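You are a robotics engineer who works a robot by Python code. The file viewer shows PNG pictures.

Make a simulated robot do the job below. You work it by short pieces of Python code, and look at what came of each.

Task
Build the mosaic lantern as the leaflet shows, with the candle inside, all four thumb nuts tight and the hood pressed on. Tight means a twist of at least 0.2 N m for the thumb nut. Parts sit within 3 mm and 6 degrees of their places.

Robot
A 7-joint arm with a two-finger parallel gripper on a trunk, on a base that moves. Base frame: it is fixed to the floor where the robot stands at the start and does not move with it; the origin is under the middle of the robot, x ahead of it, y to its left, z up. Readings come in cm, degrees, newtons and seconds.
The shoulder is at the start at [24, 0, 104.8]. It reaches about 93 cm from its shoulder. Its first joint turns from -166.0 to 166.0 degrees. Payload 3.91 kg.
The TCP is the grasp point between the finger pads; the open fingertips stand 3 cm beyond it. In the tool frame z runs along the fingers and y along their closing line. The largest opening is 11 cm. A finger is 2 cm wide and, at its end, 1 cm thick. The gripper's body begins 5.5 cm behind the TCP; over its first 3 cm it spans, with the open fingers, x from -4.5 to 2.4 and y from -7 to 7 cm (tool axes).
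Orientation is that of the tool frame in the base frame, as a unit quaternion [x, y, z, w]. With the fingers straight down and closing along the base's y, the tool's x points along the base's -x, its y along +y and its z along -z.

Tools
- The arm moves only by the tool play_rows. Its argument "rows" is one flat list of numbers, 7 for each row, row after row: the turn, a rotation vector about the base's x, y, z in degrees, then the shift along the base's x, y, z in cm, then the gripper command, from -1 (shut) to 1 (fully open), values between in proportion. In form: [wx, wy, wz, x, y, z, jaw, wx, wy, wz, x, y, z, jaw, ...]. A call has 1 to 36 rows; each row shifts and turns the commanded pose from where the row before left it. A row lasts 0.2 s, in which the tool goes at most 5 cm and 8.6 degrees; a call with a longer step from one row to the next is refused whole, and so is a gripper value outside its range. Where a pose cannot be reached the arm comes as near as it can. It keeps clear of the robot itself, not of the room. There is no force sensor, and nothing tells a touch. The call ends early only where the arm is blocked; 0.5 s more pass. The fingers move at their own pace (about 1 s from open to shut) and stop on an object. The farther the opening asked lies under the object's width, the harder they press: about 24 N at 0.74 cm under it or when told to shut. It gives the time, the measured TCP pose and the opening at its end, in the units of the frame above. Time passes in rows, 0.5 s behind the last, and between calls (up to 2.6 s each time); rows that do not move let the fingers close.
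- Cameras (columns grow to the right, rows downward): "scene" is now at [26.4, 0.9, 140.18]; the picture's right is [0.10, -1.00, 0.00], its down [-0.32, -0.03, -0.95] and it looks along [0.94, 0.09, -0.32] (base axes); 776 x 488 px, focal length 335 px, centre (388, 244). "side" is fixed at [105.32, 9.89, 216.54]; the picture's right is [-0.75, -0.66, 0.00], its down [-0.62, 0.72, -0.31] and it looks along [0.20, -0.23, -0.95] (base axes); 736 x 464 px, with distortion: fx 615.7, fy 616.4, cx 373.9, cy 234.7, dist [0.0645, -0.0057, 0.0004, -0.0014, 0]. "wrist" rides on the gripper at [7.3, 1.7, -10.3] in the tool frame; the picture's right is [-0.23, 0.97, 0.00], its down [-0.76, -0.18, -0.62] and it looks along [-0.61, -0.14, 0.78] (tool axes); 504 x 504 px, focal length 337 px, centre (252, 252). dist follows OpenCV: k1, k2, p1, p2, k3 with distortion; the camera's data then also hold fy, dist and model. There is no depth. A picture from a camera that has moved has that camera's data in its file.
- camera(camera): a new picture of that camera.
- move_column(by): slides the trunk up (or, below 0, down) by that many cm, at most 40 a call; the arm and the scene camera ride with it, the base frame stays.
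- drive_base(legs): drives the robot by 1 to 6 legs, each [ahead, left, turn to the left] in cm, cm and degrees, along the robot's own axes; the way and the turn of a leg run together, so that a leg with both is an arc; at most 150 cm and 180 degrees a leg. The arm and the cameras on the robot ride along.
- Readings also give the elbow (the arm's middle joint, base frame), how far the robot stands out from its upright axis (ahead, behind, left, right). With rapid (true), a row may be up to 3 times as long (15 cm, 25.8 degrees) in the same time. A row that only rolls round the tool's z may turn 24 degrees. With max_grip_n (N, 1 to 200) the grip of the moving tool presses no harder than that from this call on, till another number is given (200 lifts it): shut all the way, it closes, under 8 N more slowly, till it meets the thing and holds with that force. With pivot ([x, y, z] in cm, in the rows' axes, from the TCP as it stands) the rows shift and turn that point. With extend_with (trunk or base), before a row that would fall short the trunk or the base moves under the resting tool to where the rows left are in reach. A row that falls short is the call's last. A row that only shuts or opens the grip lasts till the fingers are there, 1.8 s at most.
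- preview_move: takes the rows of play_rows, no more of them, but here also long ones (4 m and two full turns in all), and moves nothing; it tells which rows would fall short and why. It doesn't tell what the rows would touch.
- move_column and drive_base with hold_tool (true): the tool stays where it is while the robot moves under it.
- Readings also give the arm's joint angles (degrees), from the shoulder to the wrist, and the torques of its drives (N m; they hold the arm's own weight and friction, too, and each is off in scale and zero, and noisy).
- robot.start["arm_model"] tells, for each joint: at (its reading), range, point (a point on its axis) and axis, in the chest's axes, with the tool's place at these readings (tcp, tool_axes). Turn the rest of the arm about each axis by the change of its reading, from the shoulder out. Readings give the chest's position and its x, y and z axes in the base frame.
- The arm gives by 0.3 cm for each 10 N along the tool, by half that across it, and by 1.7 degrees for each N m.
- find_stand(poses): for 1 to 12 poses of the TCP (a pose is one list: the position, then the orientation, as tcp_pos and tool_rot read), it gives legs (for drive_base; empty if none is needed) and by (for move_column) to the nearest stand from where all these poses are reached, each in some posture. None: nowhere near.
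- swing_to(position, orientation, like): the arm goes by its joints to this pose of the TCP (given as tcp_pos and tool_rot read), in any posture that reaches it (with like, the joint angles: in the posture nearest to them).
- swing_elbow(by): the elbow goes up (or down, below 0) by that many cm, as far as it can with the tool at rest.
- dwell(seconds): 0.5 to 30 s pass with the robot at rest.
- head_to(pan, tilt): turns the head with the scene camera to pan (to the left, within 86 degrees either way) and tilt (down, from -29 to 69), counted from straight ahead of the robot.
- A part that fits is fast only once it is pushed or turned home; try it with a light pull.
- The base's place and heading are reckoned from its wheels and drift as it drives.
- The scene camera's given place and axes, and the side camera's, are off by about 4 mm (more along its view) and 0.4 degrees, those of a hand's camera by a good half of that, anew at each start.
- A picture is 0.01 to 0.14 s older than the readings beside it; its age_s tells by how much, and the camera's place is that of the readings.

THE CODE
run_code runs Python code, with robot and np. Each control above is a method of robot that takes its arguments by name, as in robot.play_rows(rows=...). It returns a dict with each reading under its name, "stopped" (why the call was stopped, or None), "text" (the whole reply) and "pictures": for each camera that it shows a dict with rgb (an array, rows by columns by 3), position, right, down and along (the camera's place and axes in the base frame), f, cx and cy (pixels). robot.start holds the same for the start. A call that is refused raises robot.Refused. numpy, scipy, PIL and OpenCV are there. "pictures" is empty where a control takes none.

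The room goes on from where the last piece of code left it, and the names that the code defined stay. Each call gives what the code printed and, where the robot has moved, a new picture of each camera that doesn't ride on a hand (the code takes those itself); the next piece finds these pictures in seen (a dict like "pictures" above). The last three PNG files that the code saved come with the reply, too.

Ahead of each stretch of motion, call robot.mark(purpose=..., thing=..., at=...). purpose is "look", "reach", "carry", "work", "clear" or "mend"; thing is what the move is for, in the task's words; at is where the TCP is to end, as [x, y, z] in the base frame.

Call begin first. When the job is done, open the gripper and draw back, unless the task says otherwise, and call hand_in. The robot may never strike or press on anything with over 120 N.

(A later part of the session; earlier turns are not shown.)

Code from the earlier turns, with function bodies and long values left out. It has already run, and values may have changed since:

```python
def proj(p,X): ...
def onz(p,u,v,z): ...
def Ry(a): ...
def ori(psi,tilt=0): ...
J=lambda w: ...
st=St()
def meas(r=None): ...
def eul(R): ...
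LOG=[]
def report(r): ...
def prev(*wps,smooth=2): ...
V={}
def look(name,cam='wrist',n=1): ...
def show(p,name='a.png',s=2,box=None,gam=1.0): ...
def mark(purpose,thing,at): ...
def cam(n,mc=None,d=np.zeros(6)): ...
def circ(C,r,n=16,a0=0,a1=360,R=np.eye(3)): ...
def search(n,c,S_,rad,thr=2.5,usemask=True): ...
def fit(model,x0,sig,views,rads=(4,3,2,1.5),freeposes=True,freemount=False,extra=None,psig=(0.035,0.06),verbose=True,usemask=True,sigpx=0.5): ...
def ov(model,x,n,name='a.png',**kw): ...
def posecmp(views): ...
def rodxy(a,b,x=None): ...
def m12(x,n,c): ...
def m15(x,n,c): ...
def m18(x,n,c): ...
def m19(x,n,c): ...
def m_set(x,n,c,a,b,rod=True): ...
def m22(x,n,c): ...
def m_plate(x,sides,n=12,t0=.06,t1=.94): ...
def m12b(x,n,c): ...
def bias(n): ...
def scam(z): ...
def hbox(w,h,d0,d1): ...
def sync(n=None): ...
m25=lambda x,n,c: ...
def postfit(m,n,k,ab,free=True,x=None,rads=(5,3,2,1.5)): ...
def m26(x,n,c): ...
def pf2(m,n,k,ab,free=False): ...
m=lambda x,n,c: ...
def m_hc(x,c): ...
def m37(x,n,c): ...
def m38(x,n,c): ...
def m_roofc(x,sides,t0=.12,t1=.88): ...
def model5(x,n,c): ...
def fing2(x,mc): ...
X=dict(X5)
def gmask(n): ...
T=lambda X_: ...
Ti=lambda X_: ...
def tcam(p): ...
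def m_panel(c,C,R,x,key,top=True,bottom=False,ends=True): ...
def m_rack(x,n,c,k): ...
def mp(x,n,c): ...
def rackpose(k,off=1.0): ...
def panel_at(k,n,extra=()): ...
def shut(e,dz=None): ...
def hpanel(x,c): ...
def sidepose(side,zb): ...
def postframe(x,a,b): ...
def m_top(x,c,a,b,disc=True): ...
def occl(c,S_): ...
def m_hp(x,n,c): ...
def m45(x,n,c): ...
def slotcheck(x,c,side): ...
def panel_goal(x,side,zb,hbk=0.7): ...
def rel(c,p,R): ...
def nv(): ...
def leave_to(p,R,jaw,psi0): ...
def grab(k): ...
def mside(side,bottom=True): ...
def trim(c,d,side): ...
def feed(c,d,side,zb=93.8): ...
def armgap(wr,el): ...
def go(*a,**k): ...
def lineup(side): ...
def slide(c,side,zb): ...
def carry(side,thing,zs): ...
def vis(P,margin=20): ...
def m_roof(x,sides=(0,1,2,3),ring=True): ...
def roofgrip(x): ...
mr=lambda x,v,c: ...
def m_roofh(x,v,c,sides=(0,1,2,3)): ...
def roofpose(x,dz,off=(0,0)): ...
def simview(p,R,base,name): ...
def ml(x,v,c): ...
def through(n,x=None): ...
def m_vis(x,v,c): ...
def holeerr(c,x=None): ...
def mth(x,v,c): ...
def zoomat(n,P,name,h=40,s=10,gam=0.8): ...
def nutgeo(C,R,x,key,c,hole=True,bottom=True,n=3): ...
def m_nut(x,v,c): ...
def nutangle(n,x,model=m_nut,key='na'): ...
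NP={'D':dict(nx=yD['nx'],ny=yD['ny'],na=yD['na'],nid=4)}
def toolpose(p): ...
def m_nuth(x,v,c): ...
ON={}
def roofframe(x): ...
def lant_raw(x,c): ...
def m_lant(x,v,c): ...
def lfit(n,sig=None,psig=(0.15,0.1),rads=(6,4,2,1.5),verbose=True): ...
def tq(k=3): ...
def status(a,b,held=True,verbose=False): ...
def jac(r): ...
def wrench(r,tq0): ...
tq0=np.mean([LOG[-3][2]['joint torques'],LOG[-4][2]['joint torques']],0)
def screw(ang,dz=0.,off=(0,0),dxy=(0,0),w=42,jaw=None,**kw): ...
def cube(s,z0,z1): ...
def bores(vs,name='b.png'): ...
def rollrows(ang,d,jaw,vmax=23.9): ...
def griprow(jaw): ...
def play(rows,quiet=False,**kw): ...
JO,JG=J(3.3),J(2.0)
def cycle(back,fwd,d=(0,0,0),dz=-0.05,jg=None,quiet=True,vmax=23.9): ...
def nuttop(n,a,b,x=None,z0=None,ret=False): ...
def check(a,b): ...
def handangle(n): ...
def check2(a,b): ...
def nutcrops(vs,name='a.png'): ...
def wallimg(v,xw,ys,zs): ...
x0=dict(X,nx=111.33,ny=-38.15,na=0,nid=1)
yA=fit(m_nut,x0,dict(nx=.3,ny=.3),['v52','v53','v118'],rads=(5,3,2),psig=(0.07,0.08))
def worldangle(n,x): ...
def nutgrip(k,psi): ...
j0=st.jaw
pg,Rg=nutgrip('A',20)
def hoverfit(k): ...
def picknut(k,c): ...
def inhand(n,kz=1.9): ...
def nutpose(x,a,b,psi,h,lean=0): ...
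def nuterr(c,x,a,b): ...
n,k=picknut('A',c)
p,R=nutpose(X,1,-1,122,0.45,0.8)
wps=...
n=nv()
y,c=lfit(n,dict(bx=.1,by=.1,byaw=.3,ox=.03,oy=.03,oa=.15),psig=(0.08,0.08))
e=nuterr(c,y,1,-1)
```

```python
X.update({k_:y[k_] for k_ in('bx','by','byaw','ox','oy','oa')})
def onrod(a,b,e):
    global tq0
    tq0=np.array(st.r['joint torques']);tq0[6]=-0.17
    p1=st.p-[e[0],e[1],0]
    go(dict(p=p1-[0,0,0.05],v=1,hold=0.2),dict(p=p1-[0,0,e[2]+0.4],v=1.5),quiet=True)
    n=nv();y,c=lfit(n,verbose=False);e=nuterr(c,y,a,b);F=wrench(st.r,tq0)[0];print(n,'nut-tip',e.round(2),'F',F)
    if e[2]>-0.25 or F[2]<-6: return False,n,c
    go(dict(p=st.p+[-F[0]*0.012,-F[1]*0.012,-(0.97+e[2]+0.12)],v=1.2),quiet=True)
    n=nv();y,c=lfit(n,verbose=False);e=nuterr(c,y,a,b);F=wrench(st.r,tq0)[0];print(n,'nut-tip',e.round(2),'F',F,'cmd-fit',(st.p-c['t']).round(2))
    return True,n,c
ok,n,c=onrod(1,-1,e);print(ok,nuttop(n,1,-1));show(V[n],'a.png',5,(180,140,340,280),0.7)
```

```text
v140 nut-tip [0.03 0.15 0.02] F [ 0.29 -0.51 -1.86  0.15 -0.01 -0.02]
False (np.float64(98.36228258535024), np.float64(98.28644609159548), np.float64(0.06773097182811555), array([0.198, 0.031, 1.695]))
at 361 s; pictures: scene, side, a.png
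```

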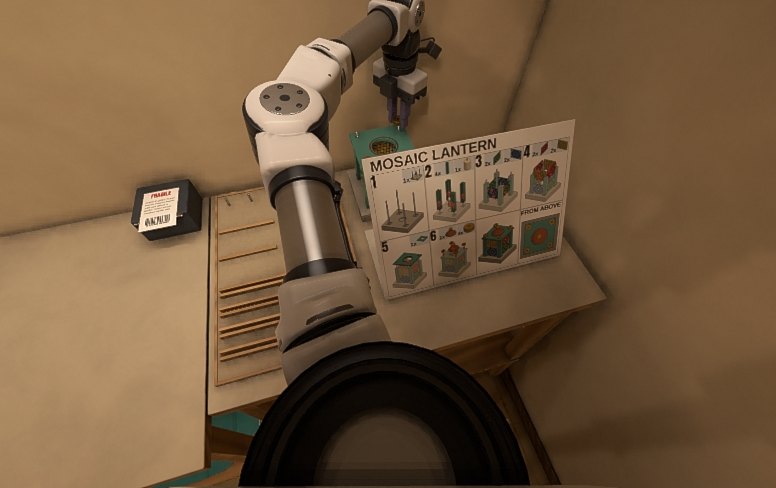

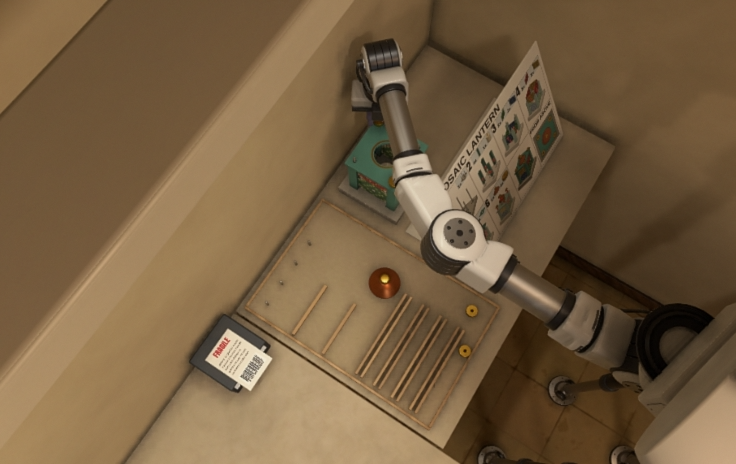

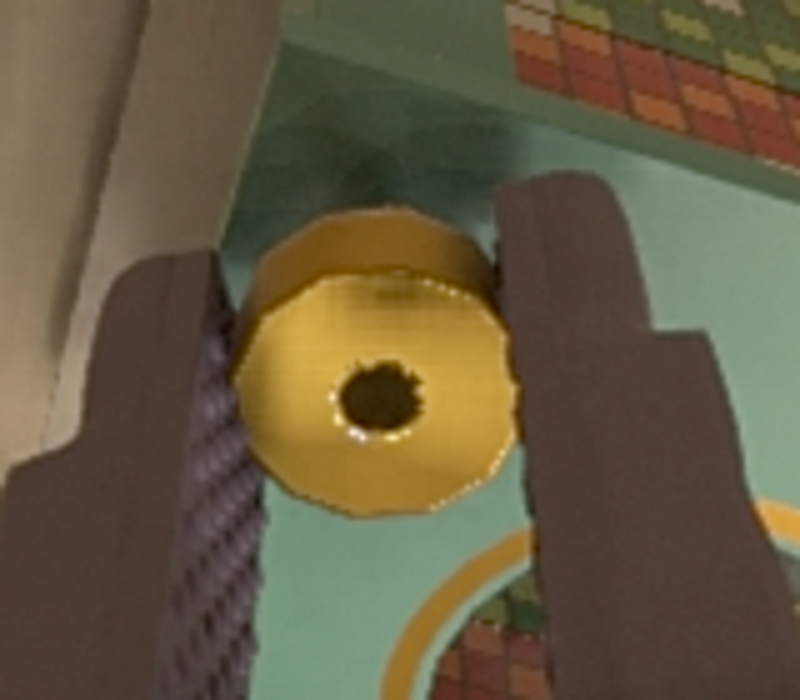

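```python
report(st.r);y,c=lfit(n);posecmp([n]);ov(m_lant,y,n,'a.png',s=2.5);print(inhand(n),tq0,st.r['chest position'],LOG[-2][2]['chest position'])
```

```text
t 361.0 tcp [138.64 -59.01 100.1 ] eul [122.13  -0.48  -0.6 ] err [0.08 0.   0.36] [-0.09  0.04  0.13] w 2.35 stop None
    q [-24.2, 96.3, 95.8, 53.3, 82.0, 88.6, 14.0] tq [-0.17, 20.1, -6.57, -0.54, -0.06, -0.02, -0.15] elb [109.7 -36.3 120.6] chest z 117.16
bx=133.421(0.020)  by=-54.162(0.020)  byaw=1.242(0.047)  ox=-0.088(0.013)  oy=0.059(0.011)  oa=-0.065(0.076)
   v140 n 79 / 146 med|e| 0.18 [-0.025  0.06   0.048  0.081 -0.001  0.037]
v140 fit [138.49 -58.84 100.06] reply-fit [ 0.15 -0.17  0.04] [-0.05 -0.04 -0.01] pic-fit [-0.1   0.05 -0.14] [-0.12  0.04 -0.07] cmd-fit [ 0.07 -0.17 -0.32] [ 0.04 -0.07 -0.14]
kx=0.078(0.022)  ky=0.008(0.008)  kz=1.882(0.033)  kc=-7.970(1.759)
   v140 n 48 / 60 med|e| 0.51 
{'kx': np.float64(0.07765637047999485), 'ky': np.float64(0.007643422200578458), 'kz': np.float64(1.8816768871757767), 'kc': np.float64(-7.970451328910628)} [-0.79 21.11 -7.31 -0.13 -0.15 -0.01 -0.17] [69.15, -26.34, 117.16] [69.16, -26.34, 117.15]
at 361 s; pictures: a.png
```

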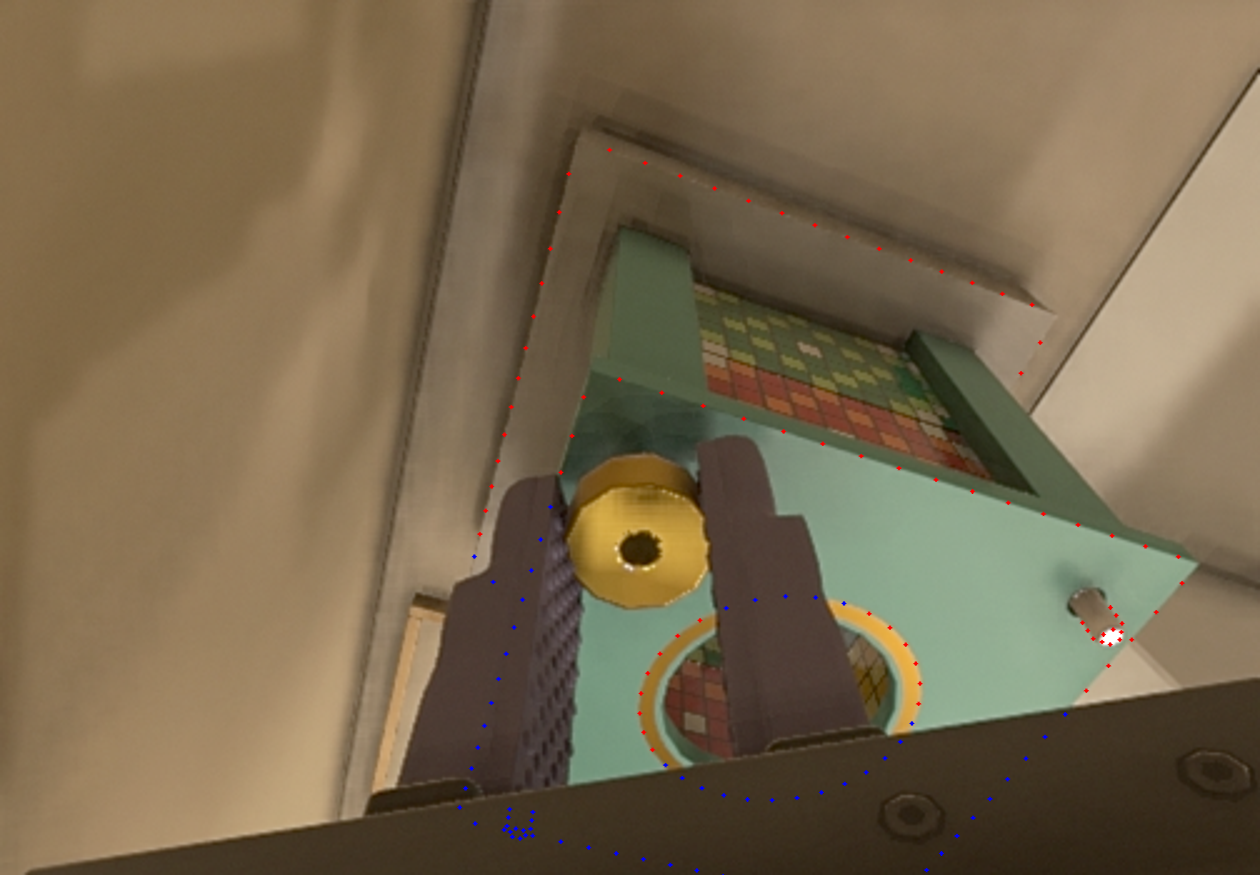

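```python
go(dict(p=st.p+[-0.02,-0.06,0.25],v=1.0),dict(p=st.p+[-0.03,-0.17,0.22],v=0.5),smooth=1)
n=nv();y,c=lfit(n,verbose=False);e=nuterr(c,y,1,-1);print(n,'nut-tip',e.round(2),'F',wrench(st.r,tq0)[0],'cmd-fit',(st.p-c['t']).round(2))
```

```text
t 362.7 tcp [138.52 -59.05  99.81] eul [122.13  -0.48  -0.6 ] err [-0.01  0.13 -0.15] [-0.09  0.04  0.13] w 2.35 stop None
    q [-24.0, 96.2, 95.8, 53.4, 82.0, 88.5, 13.8] tq [-0.87, 21.32, -7.78, -0.34, -0.11, 0.01, -0.28] elb [110.  -36.4 120.1] chest z 117.15
v141 nut-tip [-0.02  0.02 -0.15] F [ 0.02  0.01  0.6   0.03 -0.    0.11] cmd-fit [ 0.09 -0.21  0.07]
at 363 s; pictures: scene, side
```

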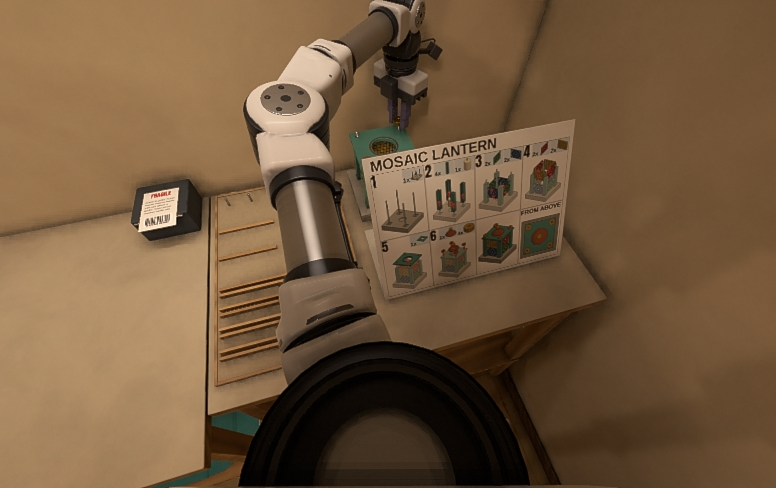

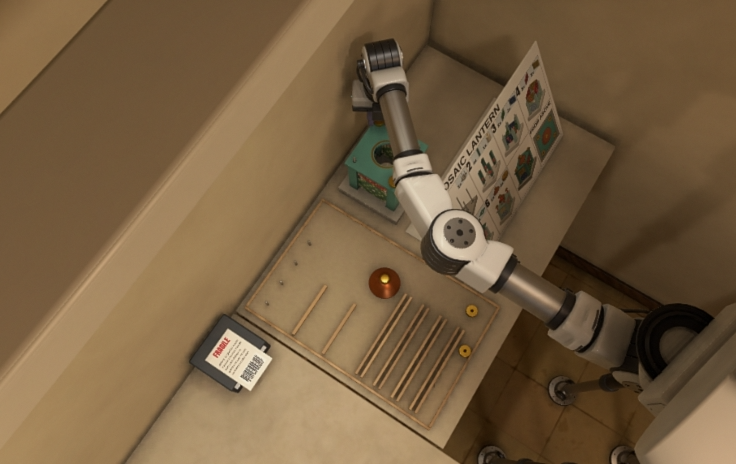

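```python
mark('work','thumb nut',st.p-[0,0,1.2])
go(dict(p=st.p+[0,0.06,-1.07],v=1.5),quiet=True)
n=nv();y,c=lfit(n,verbose=False);e=nuterr(c,y,1,-1);print(n,'nut-tip',e.round(2),'F',wrench(st.r,tq0)[0],'cmd-fit',(st.p-c['t']).round(2),nuttop(n,1,-1))
assert e[2]<-0.7
play(rollrows(-11,np.zeros(3),-1))
n=nv();y,c=lfit(n,verbose=False);e=nuterr(c,y,1,-1);print(n,'nut-tip',e.round(2),'F',wrench(st.r,tq0)[0],'cmd-fit',(st.p-c['t']).round(2),nuttop(n,1,-1))
show(V[n],'a.png',2,(0,0,504,400),0.7);look('sdw','side');show(V['sdw'],'b.png',8,(320,30,440,150),0.7)
```

```text
v142 nut-tip [ 0.03 -0.02 -0.89] F [-2.34  0.59 -5.14  0.13 -0.    0.01] cmd-fit [ 0.04 -0.11 -0.25] (np.float64(97.18004699748674), np.float64(97.41954376202602), np.float64(0.007945736328288855), array([ 0.044, -0.003,  1.959]))
t 364.6 tcp [138.59 -59.05  99.24] eul [111.36  -0.5   -0.96] err [0.06 0.07 0.35] [-0.12 -0.27  0.36] w 2.35 stop None
    q [-24.2, 95.5, 95.9, 53.8, 82.7, 87.7, 24.3] tq [-0.91, 17.17, -5.07, 0.78, -0.42, 0.67, -0.17] elb [109.8 -36.3 120. ] chest z 117.16
v143 nut-tip [ 0.01 -0.04 -0.89] F [-2.92  1.12 -5.77  0.02 -0.02 -0.  ] cmd-fit [ 0.07 -0.1  -0.26] (np.float64(97.19228034549853), np.float64(97.31929395655577), np.float64(0.02025088739814812), array([0.028, 0.002, 1.95 ]))
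at 365 s; pictures: scene, side, a.png, b.png
```

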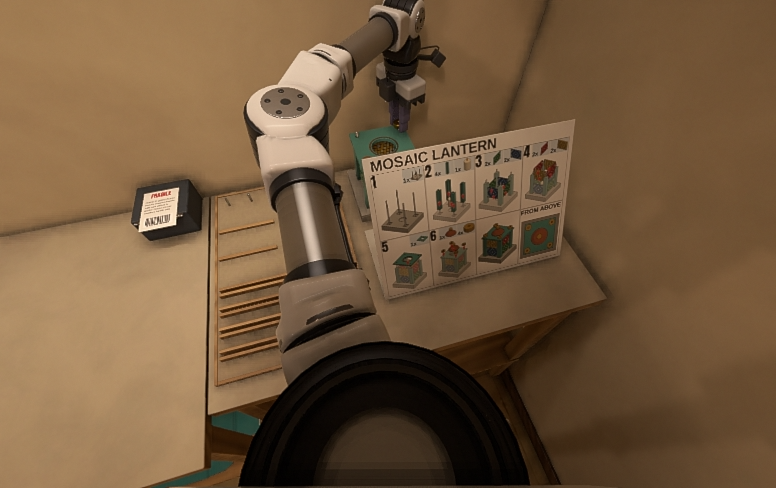

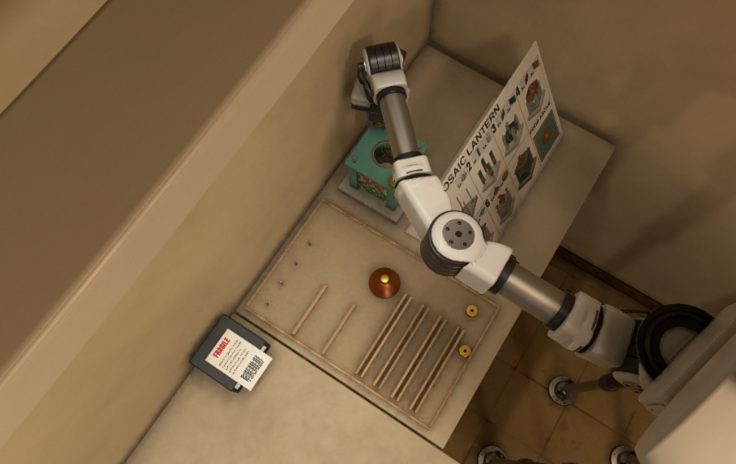

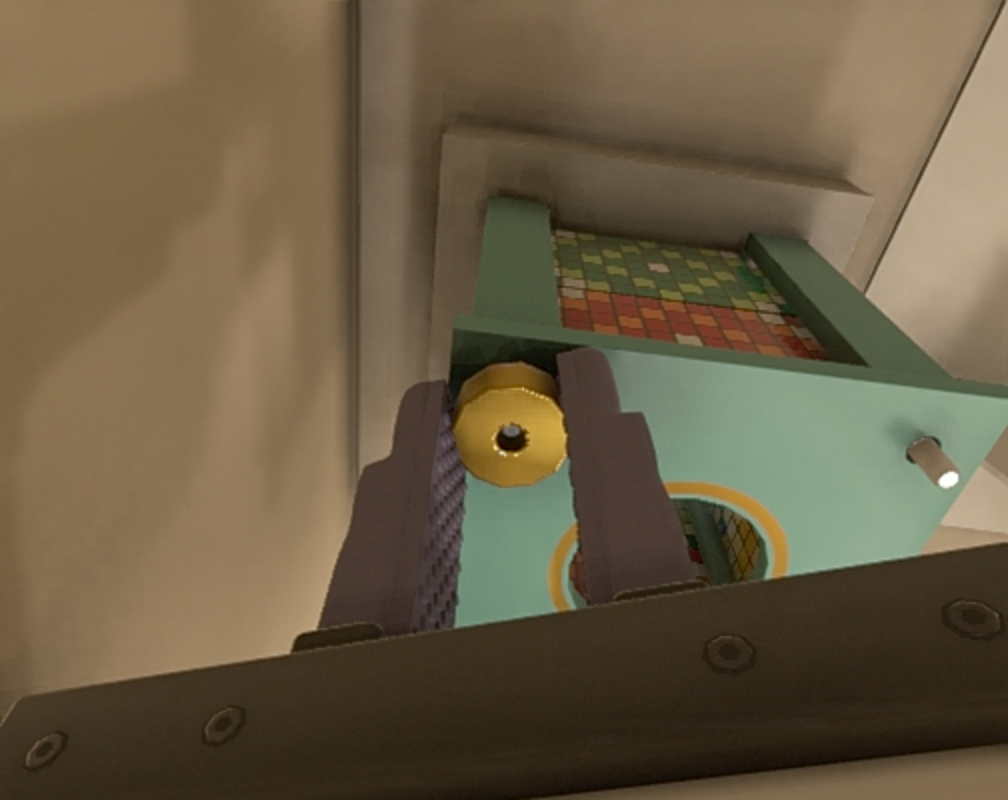

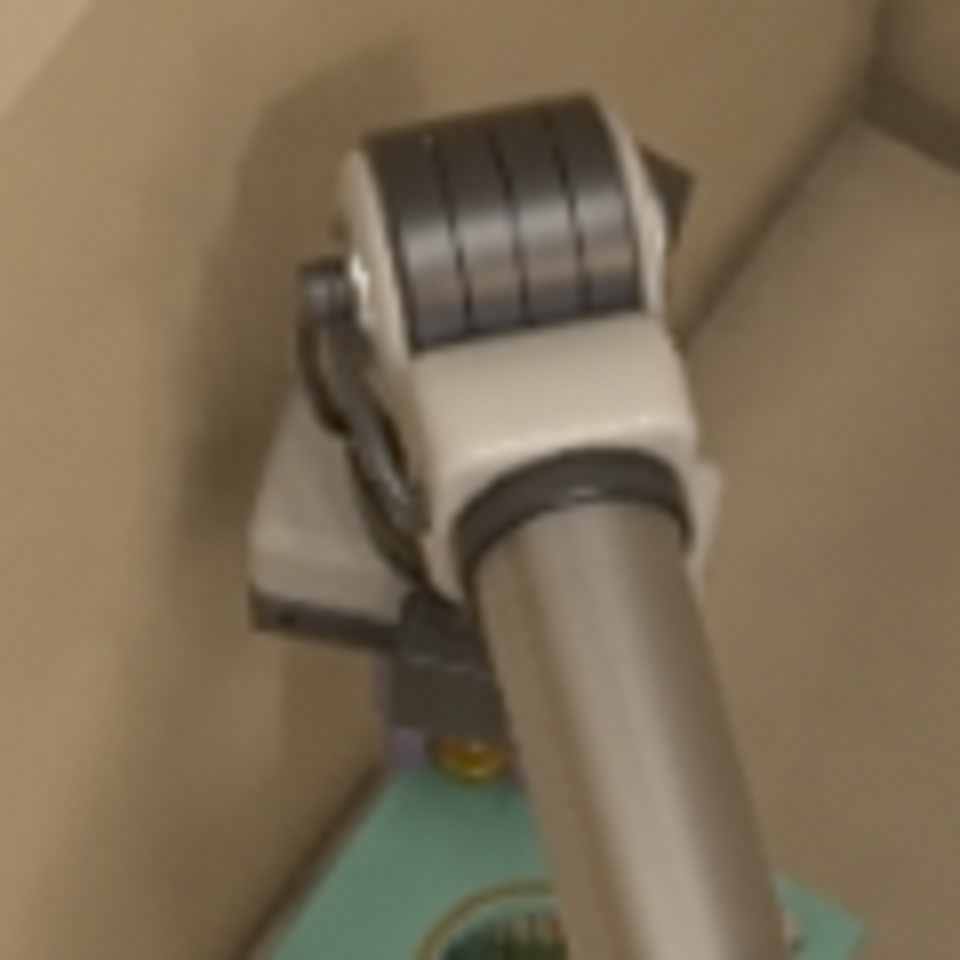

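```python
play(rollrows(-144,np.array([0.04,0,0]),-1,vmax=12),quiet=True)
top,t7,n,c=check(1,-1)
d=np.array([0,0,98.80-c['t'][2]+ (c['t'][2]+0.08-st.p[2])]);print(d,st.p)
cycle(150,150,d=d,dz=-0.06);top,t7,n,c=check(1,-1)
show(V[n],'a.png',2,(0,0,504,340),0.7)
```

```text
v144 top 97.15 in hand [0.05 0.01 1.92] tool z 99.08 reply-fit [-0.07  0.06  0.06] dpsi -0.06 w 2.35 t7 -0.22 j7 168.6 F [ 4.8  -3.46 -3.37]
[ 0.     0.    -0.006] [138.566 -59.121  98.886]
v145 top 97.12 in hand [0.17 0.01 1.63] tool z 98.75 reply-fit [-0.09  0.13  0.11] dpsi -0.05 w 2.41 t7 0.0 j7 168.5 F [-0.1  -2.04 -1.4 ]
at 373 s; pictures: scene, side, a.png
```

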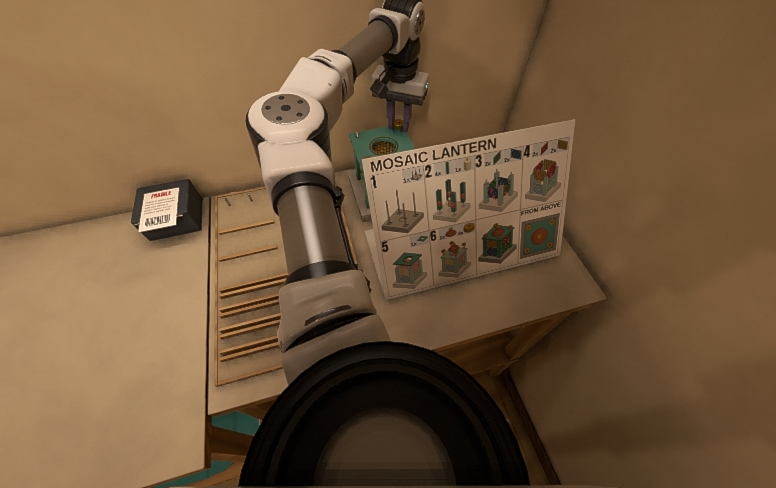

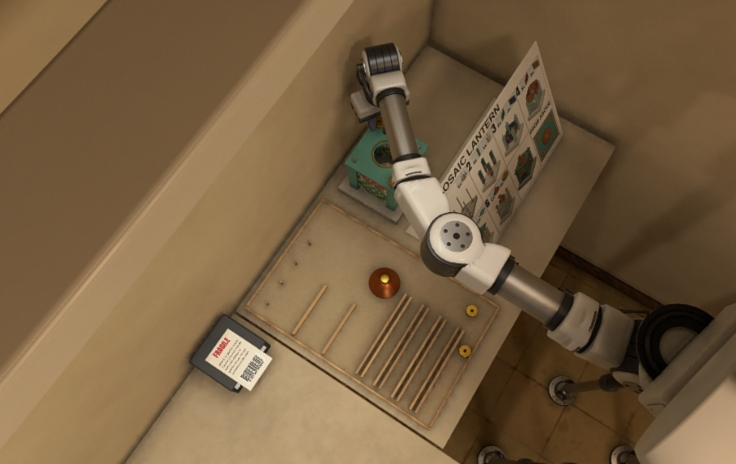

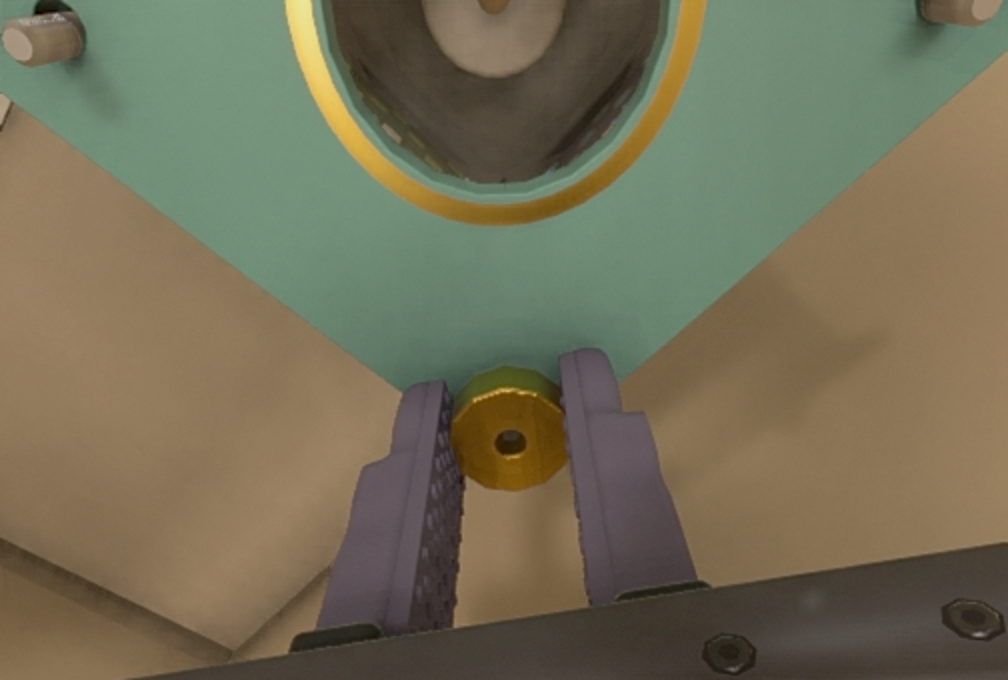

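```python
JG=J(2.17)
for i in range(4):
    cycle(150,150,d=(0,0,0.05),dz=-0.05);top,t7,n,c=check(1,-1)
    if top<96.88: break
show(V[n],'a.png',5,(180,140,340,280),0.7)
```

```text
v146 top 97.08 in hand [0.19 0.01 1.67] tool z 98.75 reply-fit [-0.1   0.14  0.11] dpsi -0.08 w 2.37 t7 -0.12 j7 168.8 F [-0.47  0.65 -0.31]
v147 top 97.04 in hand [0.26 0.01 1.71] tool z 98.76 reply-fit [-0.02 -0.01  0.08] dpsi -0.04 w 2.4 t7 -0.07 j7 168.3 F [-3.37  1.63 -1.46]
v148 top 96.99 in hand [0.13 0.01 1.76] tool z 98.76 reply-fit [-0.04  0.08  0.  ] dpsi -0.05 w 2.4 t7 -0.18 j7 168.4 F [-0.11 -0.1   1.09]
v149 top 96.97 in hand [0.23 0.01 1.8 ] tool z 98.77 reply-fit [-0.07  0.04 -0.03] dpsi -0.18 w 2.37 t7 -0.18 j7 168.8 F [-0.98  0.63  0.14]
at 394 s; pictures: scene, side, a.png
```

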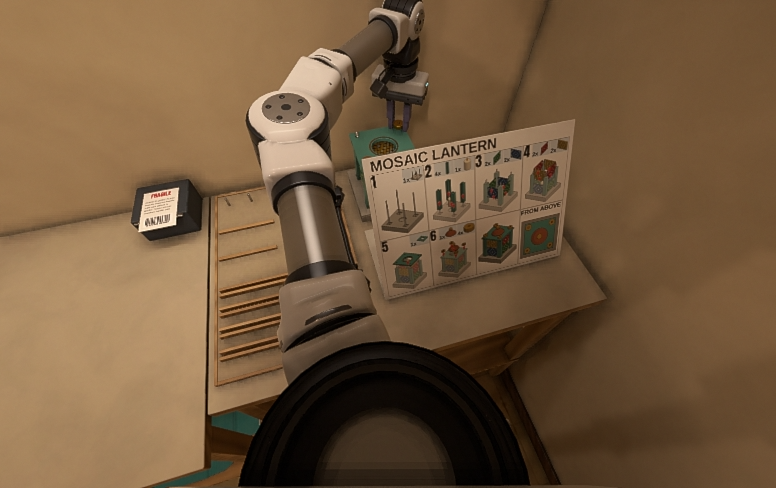

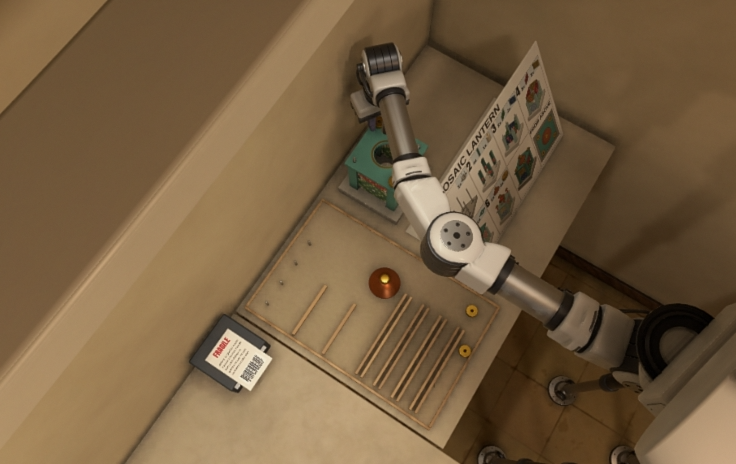

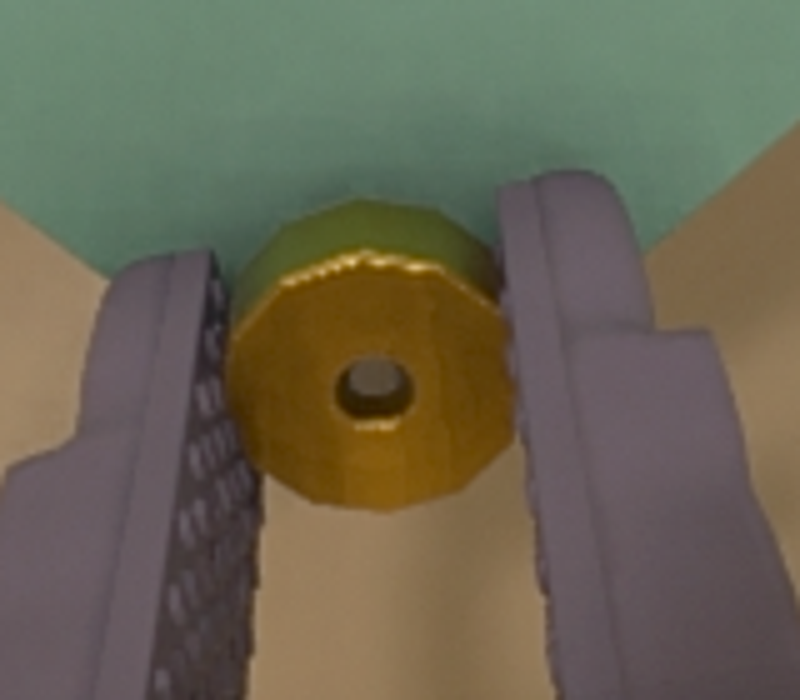

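```python
def rundown(a,b,ang,nmax,dz):
    last=9
    for i in range(nmax):
        cycle(ang,ang,d=(0,0,dz),dz=-dz);top,t7,n,c=check(a,b)
        if top<96.835 or (top<96.88 and (st.r['grip_width']>2.44 or t7>0.0)): break
    return n
n=rundown(1,-1,135,5,0.04);show(V[n],'a.png',5,(180,140,340,280),0.7)
```

```text
v150 top 96.91 in hand [0.06 0.   1.84] tool z 98.75 reply-fit [ 0.05  0.04 -0.02] dpsi -0.30 w 2.38 t7 -0.2 j7 168.9 F [ 1.85 -1.    0.73]
v151 top 96.87 in hand [0.07 0.01 1.91] tool z 98.78 reply-fit [ 0.05  0.05 -0.02] dpsi -0.12 w 2.38 t7 -0.16 j7 168.6 F [ 1.96 -0.45  0.5 ]
v152 top 96.83 in hand [0.12 0.01 1.91] tool z 98.74 reply-fit [ 0.05  0.04 -0.02] dpsi -0.11 w 2.38 t7 -0.06 j7 168.7 F [-0.87 -1.28 -1.17]
at 408 s; pictures: scene, side, a.png
```

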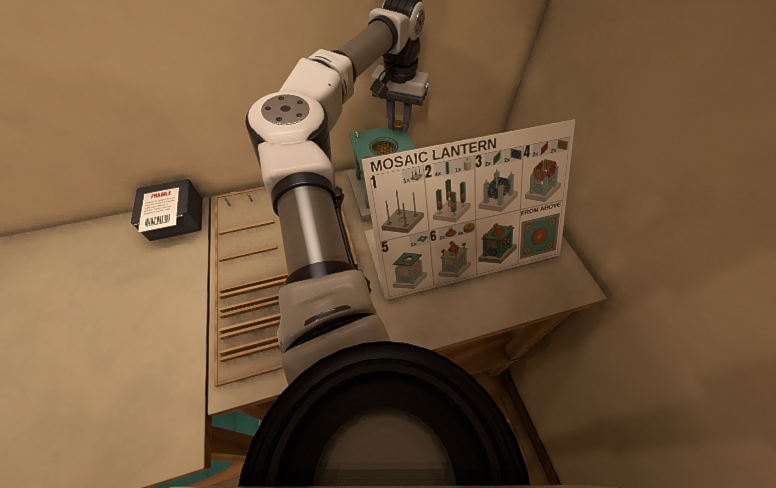

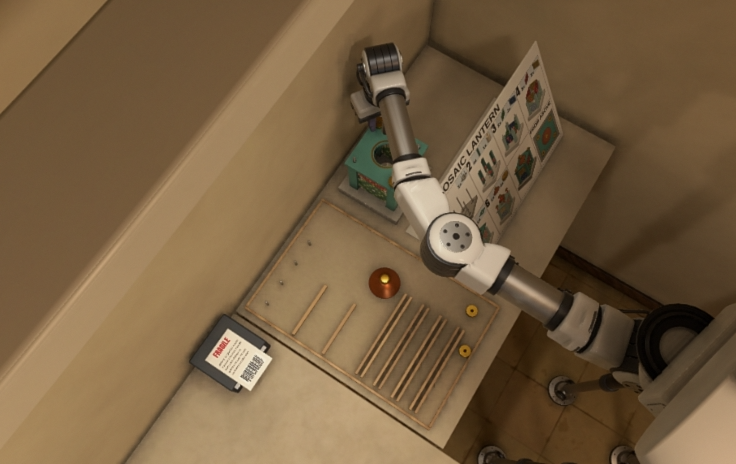

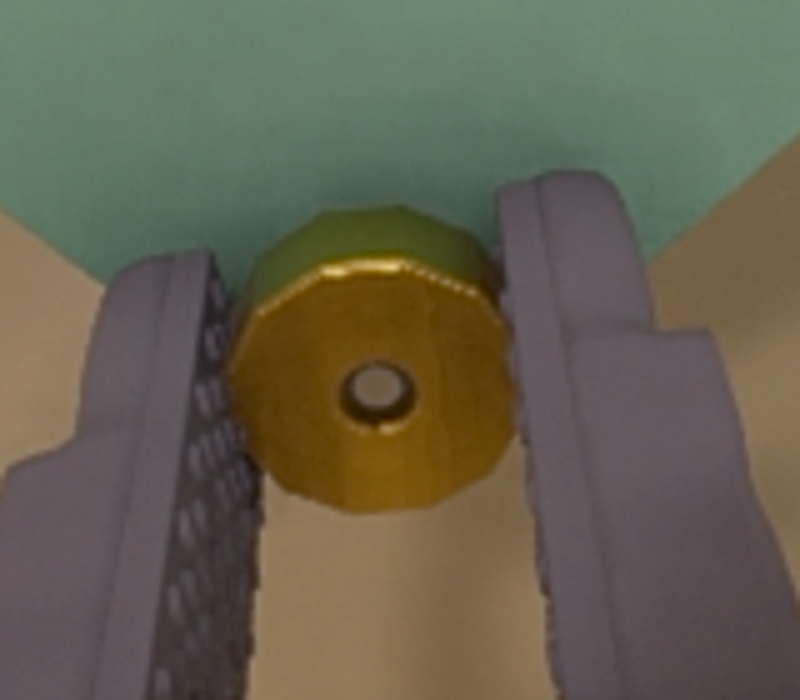

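```python
def m_bore(x,v,c):
    C=c['t']+c['R']@[x['kx'],x['ky'],x['kz']]
    return np.concatenate([circ(C,x['nh'],20),circ(C-[0,0,x['dep']],0.2,16)])
def depth(n,d0=0.1):
    k=fit(m_nuth,dict(X,kx=0.12,kz=1.9),dict(kx=.3,ky=.2,kz=0.03,kc=5),[n],rads=(6,4,2,1.5),freeposes=False,verbose=False)
    k=fit(m_bore,dict(k,dep=d0),dict(kx=.03,ky=.03,dep=0.15,nh=0.01),[n],rads=(1.2,1.0,1.0),freeposes=False,verbose=False)
    return round(k['dep'],3)
for v in ('v124','v125','v126','v127','v128','v136','v149','v150','v151','v152'): print(v,depth(v,0.1),depth(v,0.2))
```

```text
v124 0.071 0.073
v125 0.037 0.039
v126 0.041 0.044
v127 0.037 0.039
v128 0.043 0.044
v136 0.042 0.045
v149 0.188 0.194
v150 0.158 0.159
v151 0.119 0.12
v152 0.082 0.084
at 408 s; pictures: none, as the robot has not moved
```

```python
def check3(a,b):
    n=nv();y,c=lfit(n,verbose=False);t7=st.r['joint torques'][6];m=meas();d=depth(n)
    w=lambda a:(a+180)%360-180
    print(n,'depth',d,'lag %.2f'%w(eul(m[1])[0]-eul(st.R)[0]),'lantern turn %.2f'%w(eul(m[1])[0]-eul(c['R'])[0]),'reply-fit',(m[0]-c['t']).round(2),'w',st.r['grip_width'],'twist %.2f'%(t7+0.165),'j7',st.r['joint angles'][6])
    return d,t7+0.165,w(eul(m[1])[0]-eul(st.R)[0]),n
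def tighten(a,b,nmax=10):
    for i in range(nmax):
        d,tw,lag,n=check3(a,b)
        if tw>0.35 and lag>0.6: return True,n
        if st.r['joint angles'][6]>164: return False,n
        left=(d-0.040)*3600
        step=4 if tw>0.22 else 6 if tw>0.1 else float(np.clip(left-10,8,40))
        play(rollrows(-step,np.zeros(3),-1),quiet=True)
    return False,n
cycle(135,135,d=(0,0,0.04),dz=-0.04);d,tw,lag,n=check3(1,-1)
rows=griprow(JO)+rollrows(90,np.zeros(3),JO)+griprow(-1)+rollrows(-float(np.clip((d-0.04)*3600-10,6,30)),np.zeros(3),-1)
play(rows,quiet=True)
ok,n=tighten(1,-1);print(ok);show(V[n],'a.png',2,(0,0,504,340),0.7)
```

```text
v153 depth 0.049 lag 0.12 lantern turn -0.13 reply-fit [ 0.05  0.05 -0.03] w 2.38 twist 0.04 j7 168.6
v154 depth 0.055 lag 0.40 lantern turn -0.09 reply-fit [ 0.01 -0.09 -0.01] w 2.35 twist -0.02 j7 100.8
v155 depth 0.039 lag 0.45 lantern turn 0.06 reply-fit [ 0.01 -0.   -0.04] w 2.35 twist 0.08 j7 140.7
v156 depth 0.034 lag 0.66 lantern turn -0.07 reply-fit [ 0.03  0.01 -0.06] w 2.35 twist 0.10 j7 148.5
v157 depth 0.03 lag 0.49 lantern turn -0.08 reply-fit [ 0.03  0.03 -0.06] w 2.35 twist 0.18 j7 156.6
v158 depth 0.029 lag 0.59 lantern turn -0.15 reply-fit [ 0.    0.04 -0.03] w 2.35 twist 0.29 j7 162.6
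v159 depth 0.03 lag 0.75 lantern turn -0.05 reply-fit [-0.    0.04 -0.02] w 2.35 twist 0.24 j7 166.4
False
at 419 s; pictures: scene, side, a.png
```

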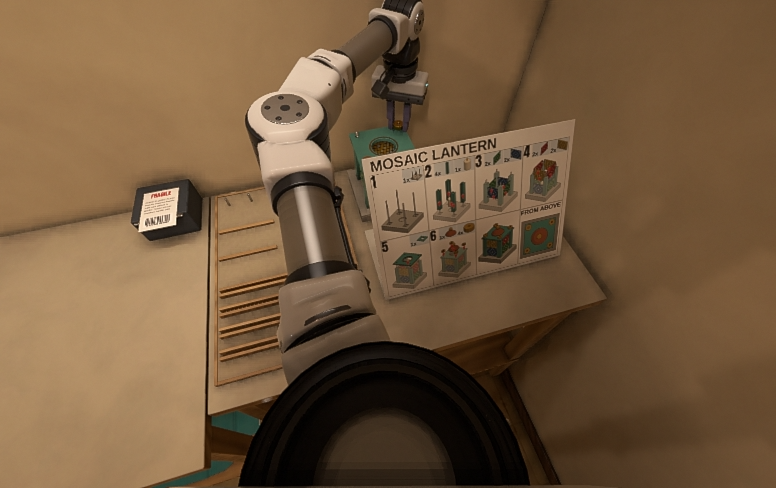

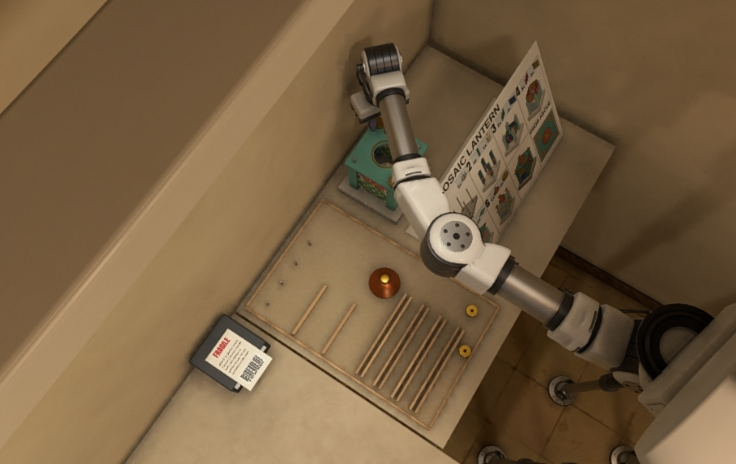

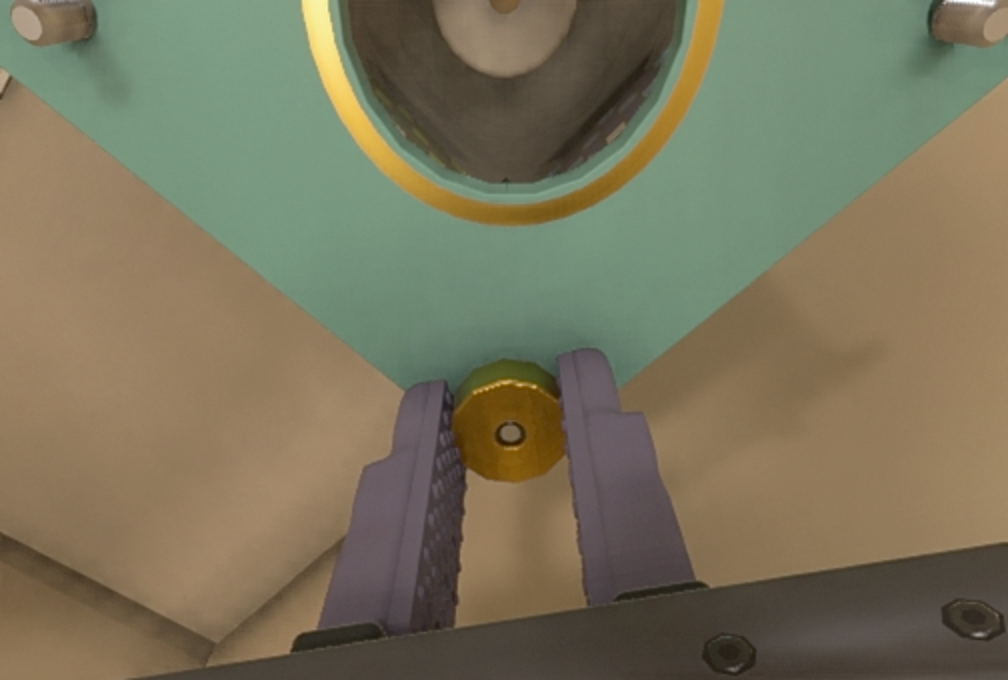

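```python
rows=griprow(JO)+rollrows(45,np.zeros(3),JO)+griprow(-1)+rollrows(-12,np.zeros(3),-1)
play(rows,quiet=True)
ok,n=tighten(1,-1,4);print(ok);show(V[n],'a.png',5,(180,140,340,280),0.7)
```

```text
v160 depth 0.036 lag 0.92 lantern turn -0.01 reply-fit [-0.   -0.01 -0.03] w 2.36 twist 0.40 j7 133.5
True
at 422 s; pictures: scene, side, a.png
```

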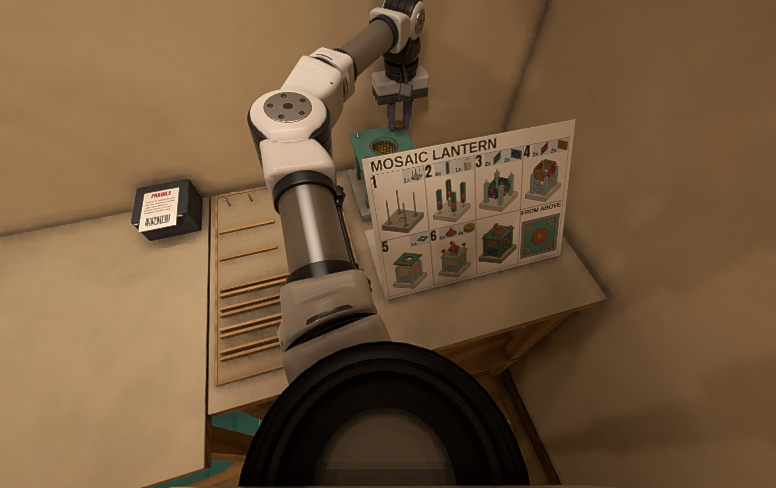

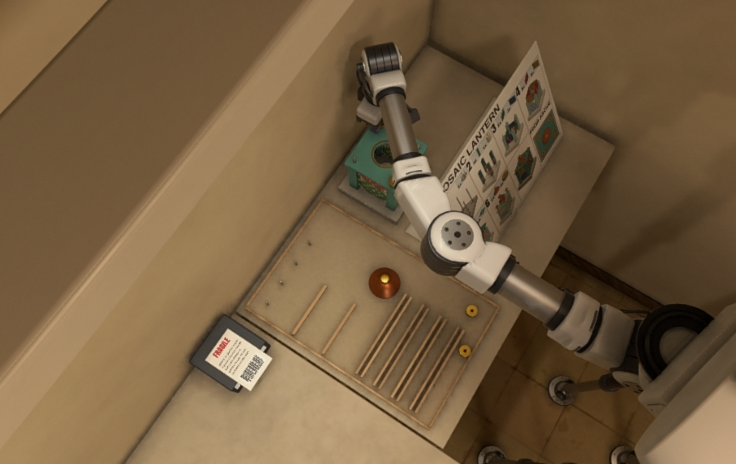

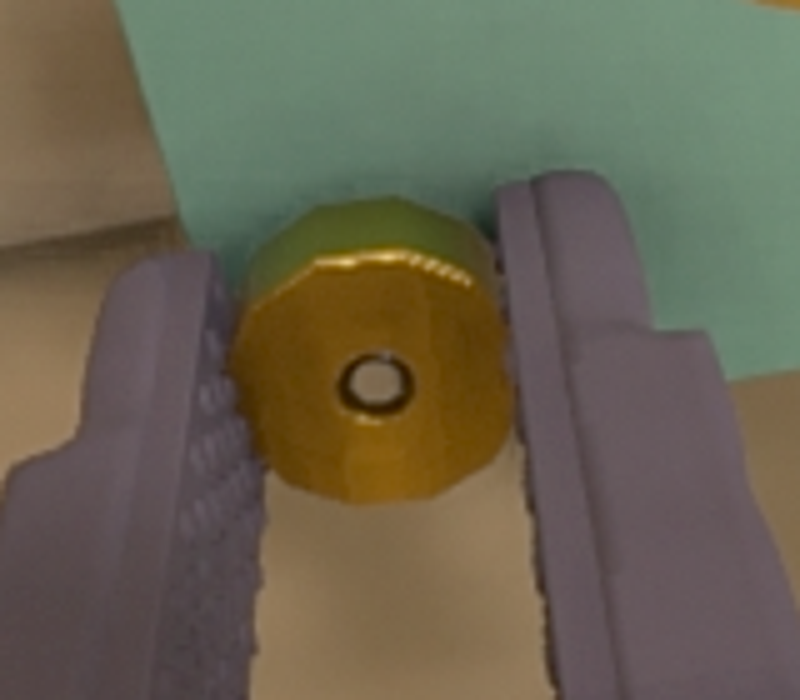

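```python
ON[(1,-1)]=96.80
def blob(p,u,v,h=11):
    a=p['rgb'][v-h:v+h+1,u-h:u+h+1].astype(float);w=((a[...,0]-a[...,2])/(a[...,0]+10)>0.62)*1.;yy,xx=np.mgrid[-h:h+1,-h:h+1]
    return u+.5+(w*xx).sum()/w.sum(),v+.5+(w*yy).sum()/w.sum()
sd=look('sd422','side',n=3);sd0=V['sd242']
PB=onz(sd,*blob(sd,472,311),81.6);PC=onz(sd,*blob(sd,465,351,9),81.6);print(PB,PC)
x0=dict(X,nx=97.12,ny=-29.95,na=0,nid=3)
yC=fit(m_nut,x0,dict(nx=.3,ny=.3),['v51','v52','v53','v98','v99'],rads=(5,3,2),psig=(0.07,0.08));print([worldangle(v,yC) for v in('v52','v53','v98','v99')])
B=PB[:2]+np.array([yC['nx'],yC['ny']])-PC[:2];print(B,[a for a in vis([*B,81.8],5)])
NP['B']=dict(nx=B[0],ny=B[1],na=0,nid=2);NP['C']=dict(nx=yC['nx'],ny=yC['ny'],na=worldangle('v99',yC)[0],nid=3)
pg,Rg=nutgrip('B',40)
wps=[dict(p=[st.p[0],st.p[1],102],v=10),dict(p=[131,-46,102.8],R=ori(5),v=18),dict(p=[119,-36,101],v=20),dict(p=[104,-36.5,92],R=Rg,jaw=J(3.8),v=20),dict(p=pg+[0,0,4.3],v=14),dict(p=pg+[0,0,3.2],v=4)]
prev(*wps)
```

```text
[101.375 -38.694  81.6  ] [ 98.203 -30.349  81.6  ]
nx=97.177(0.032)  ny=-29.812(0.033)
   v51 n 59 / 60 med|e| 0.31 [ 0.011  0.062 -0.021  0.019 -0.003 -0.011]
   v52 n 60 / 60 med|e| 0.28 [-0.037  0.011  0.009  0.009  0.011 -0.001]
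   v53 n 60 / 60 med|e| 0.26 [-0.038  0.01   0.007  0.009  0.01  -0.001]
   v98 n 56 / 60 med|e| 0.31 [ 0.05  -0.136  0.055 -0.025 -0.011  0.009]
   v99 n 52 / 60 med|e| 0.15 [ 0.011  0.045  0.01   0.001 -0.006 -0.002]
[(-1.0, np.float64(0.02)), (0.9, np.float64(0.022)), (0.1, np.float64(0.048)), (-0.9, np.float64(0.045))]
[100.349 -38.156] [('v118', 46.3, [158.0, 334.0], -165), ('v139', 57.1, [465.0, 352.0], 122), ('v140', 57.0, [467.0, 354.0], 122), ('v141', 57.0, [468.0, 355.0], 122), ('v142', 56.6, [470.0, 360.0], 122)]
19 every row is in reach
at 422 s; pictures: scene, side
```

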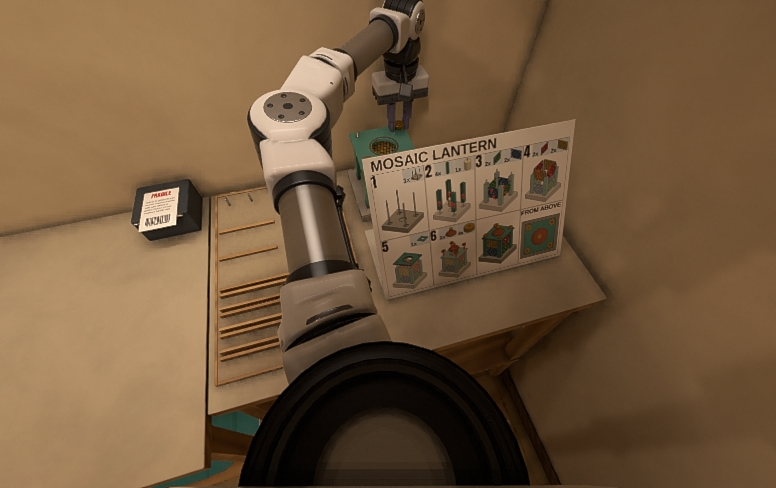

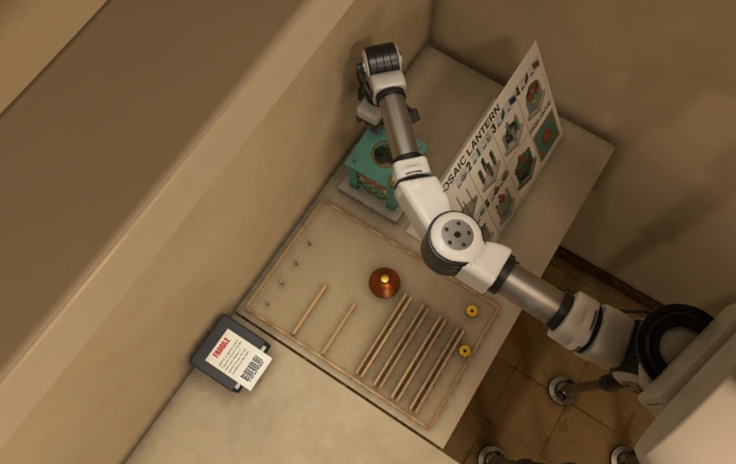

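```python
mark('clear','thumb nut',[st.p[0],st.p[1],102])
play(griprow(JO),quiet=True)
mark('reach','thumb nut',pg)
go(*wps)
n,c=hoverfit('B')
```

```text
t 427.5 tcp [100.39 -38.16  86.83] eul [40.24 -0.05 -0.1 ] err [-0.05 -0.07 -0.13] [-0.11 -0.03  0.24] w 3.73 stop None
    q [-87.9, 90.1, 110.7, 145.9, 107.3, 78.3, 65.0] tq [-0.76, 10.72, -6.83, 2.16, -0.27, 0.09, -0.05] elb [ 87.7  -5.2 115.7] chest z 116.65
nx=100.339(0.080)  ny=-38.168(0.078)
   v161 n 60 / 60 med|e| 0.35 [0.001 0.001 0.062 0.004 0.    0.002]
angle (15.0, np.float64(0.041))
nx=100.326(0.080)  ny=-38.171(0.078)  na=15.568(1.223)
   v161 n 60 / 60 med|e| 0.23 [ 0.001  0.     0.018  0.002  0.006 -0.001]
v161 fit [100.34 -38.02  86.81] reply-fit [ 0.05 -0.14  0.02] [-0.09 -0.02  0.07] pic-fit [-0.05  0.13 -0.05] [ 0.09  0.01 -0.07] cmd-fit [ 0.1  -0.06  0.15] [ 0.02  0.01 -0.17]
at 428 s; pictures: scene, side, b.png, a.png
```

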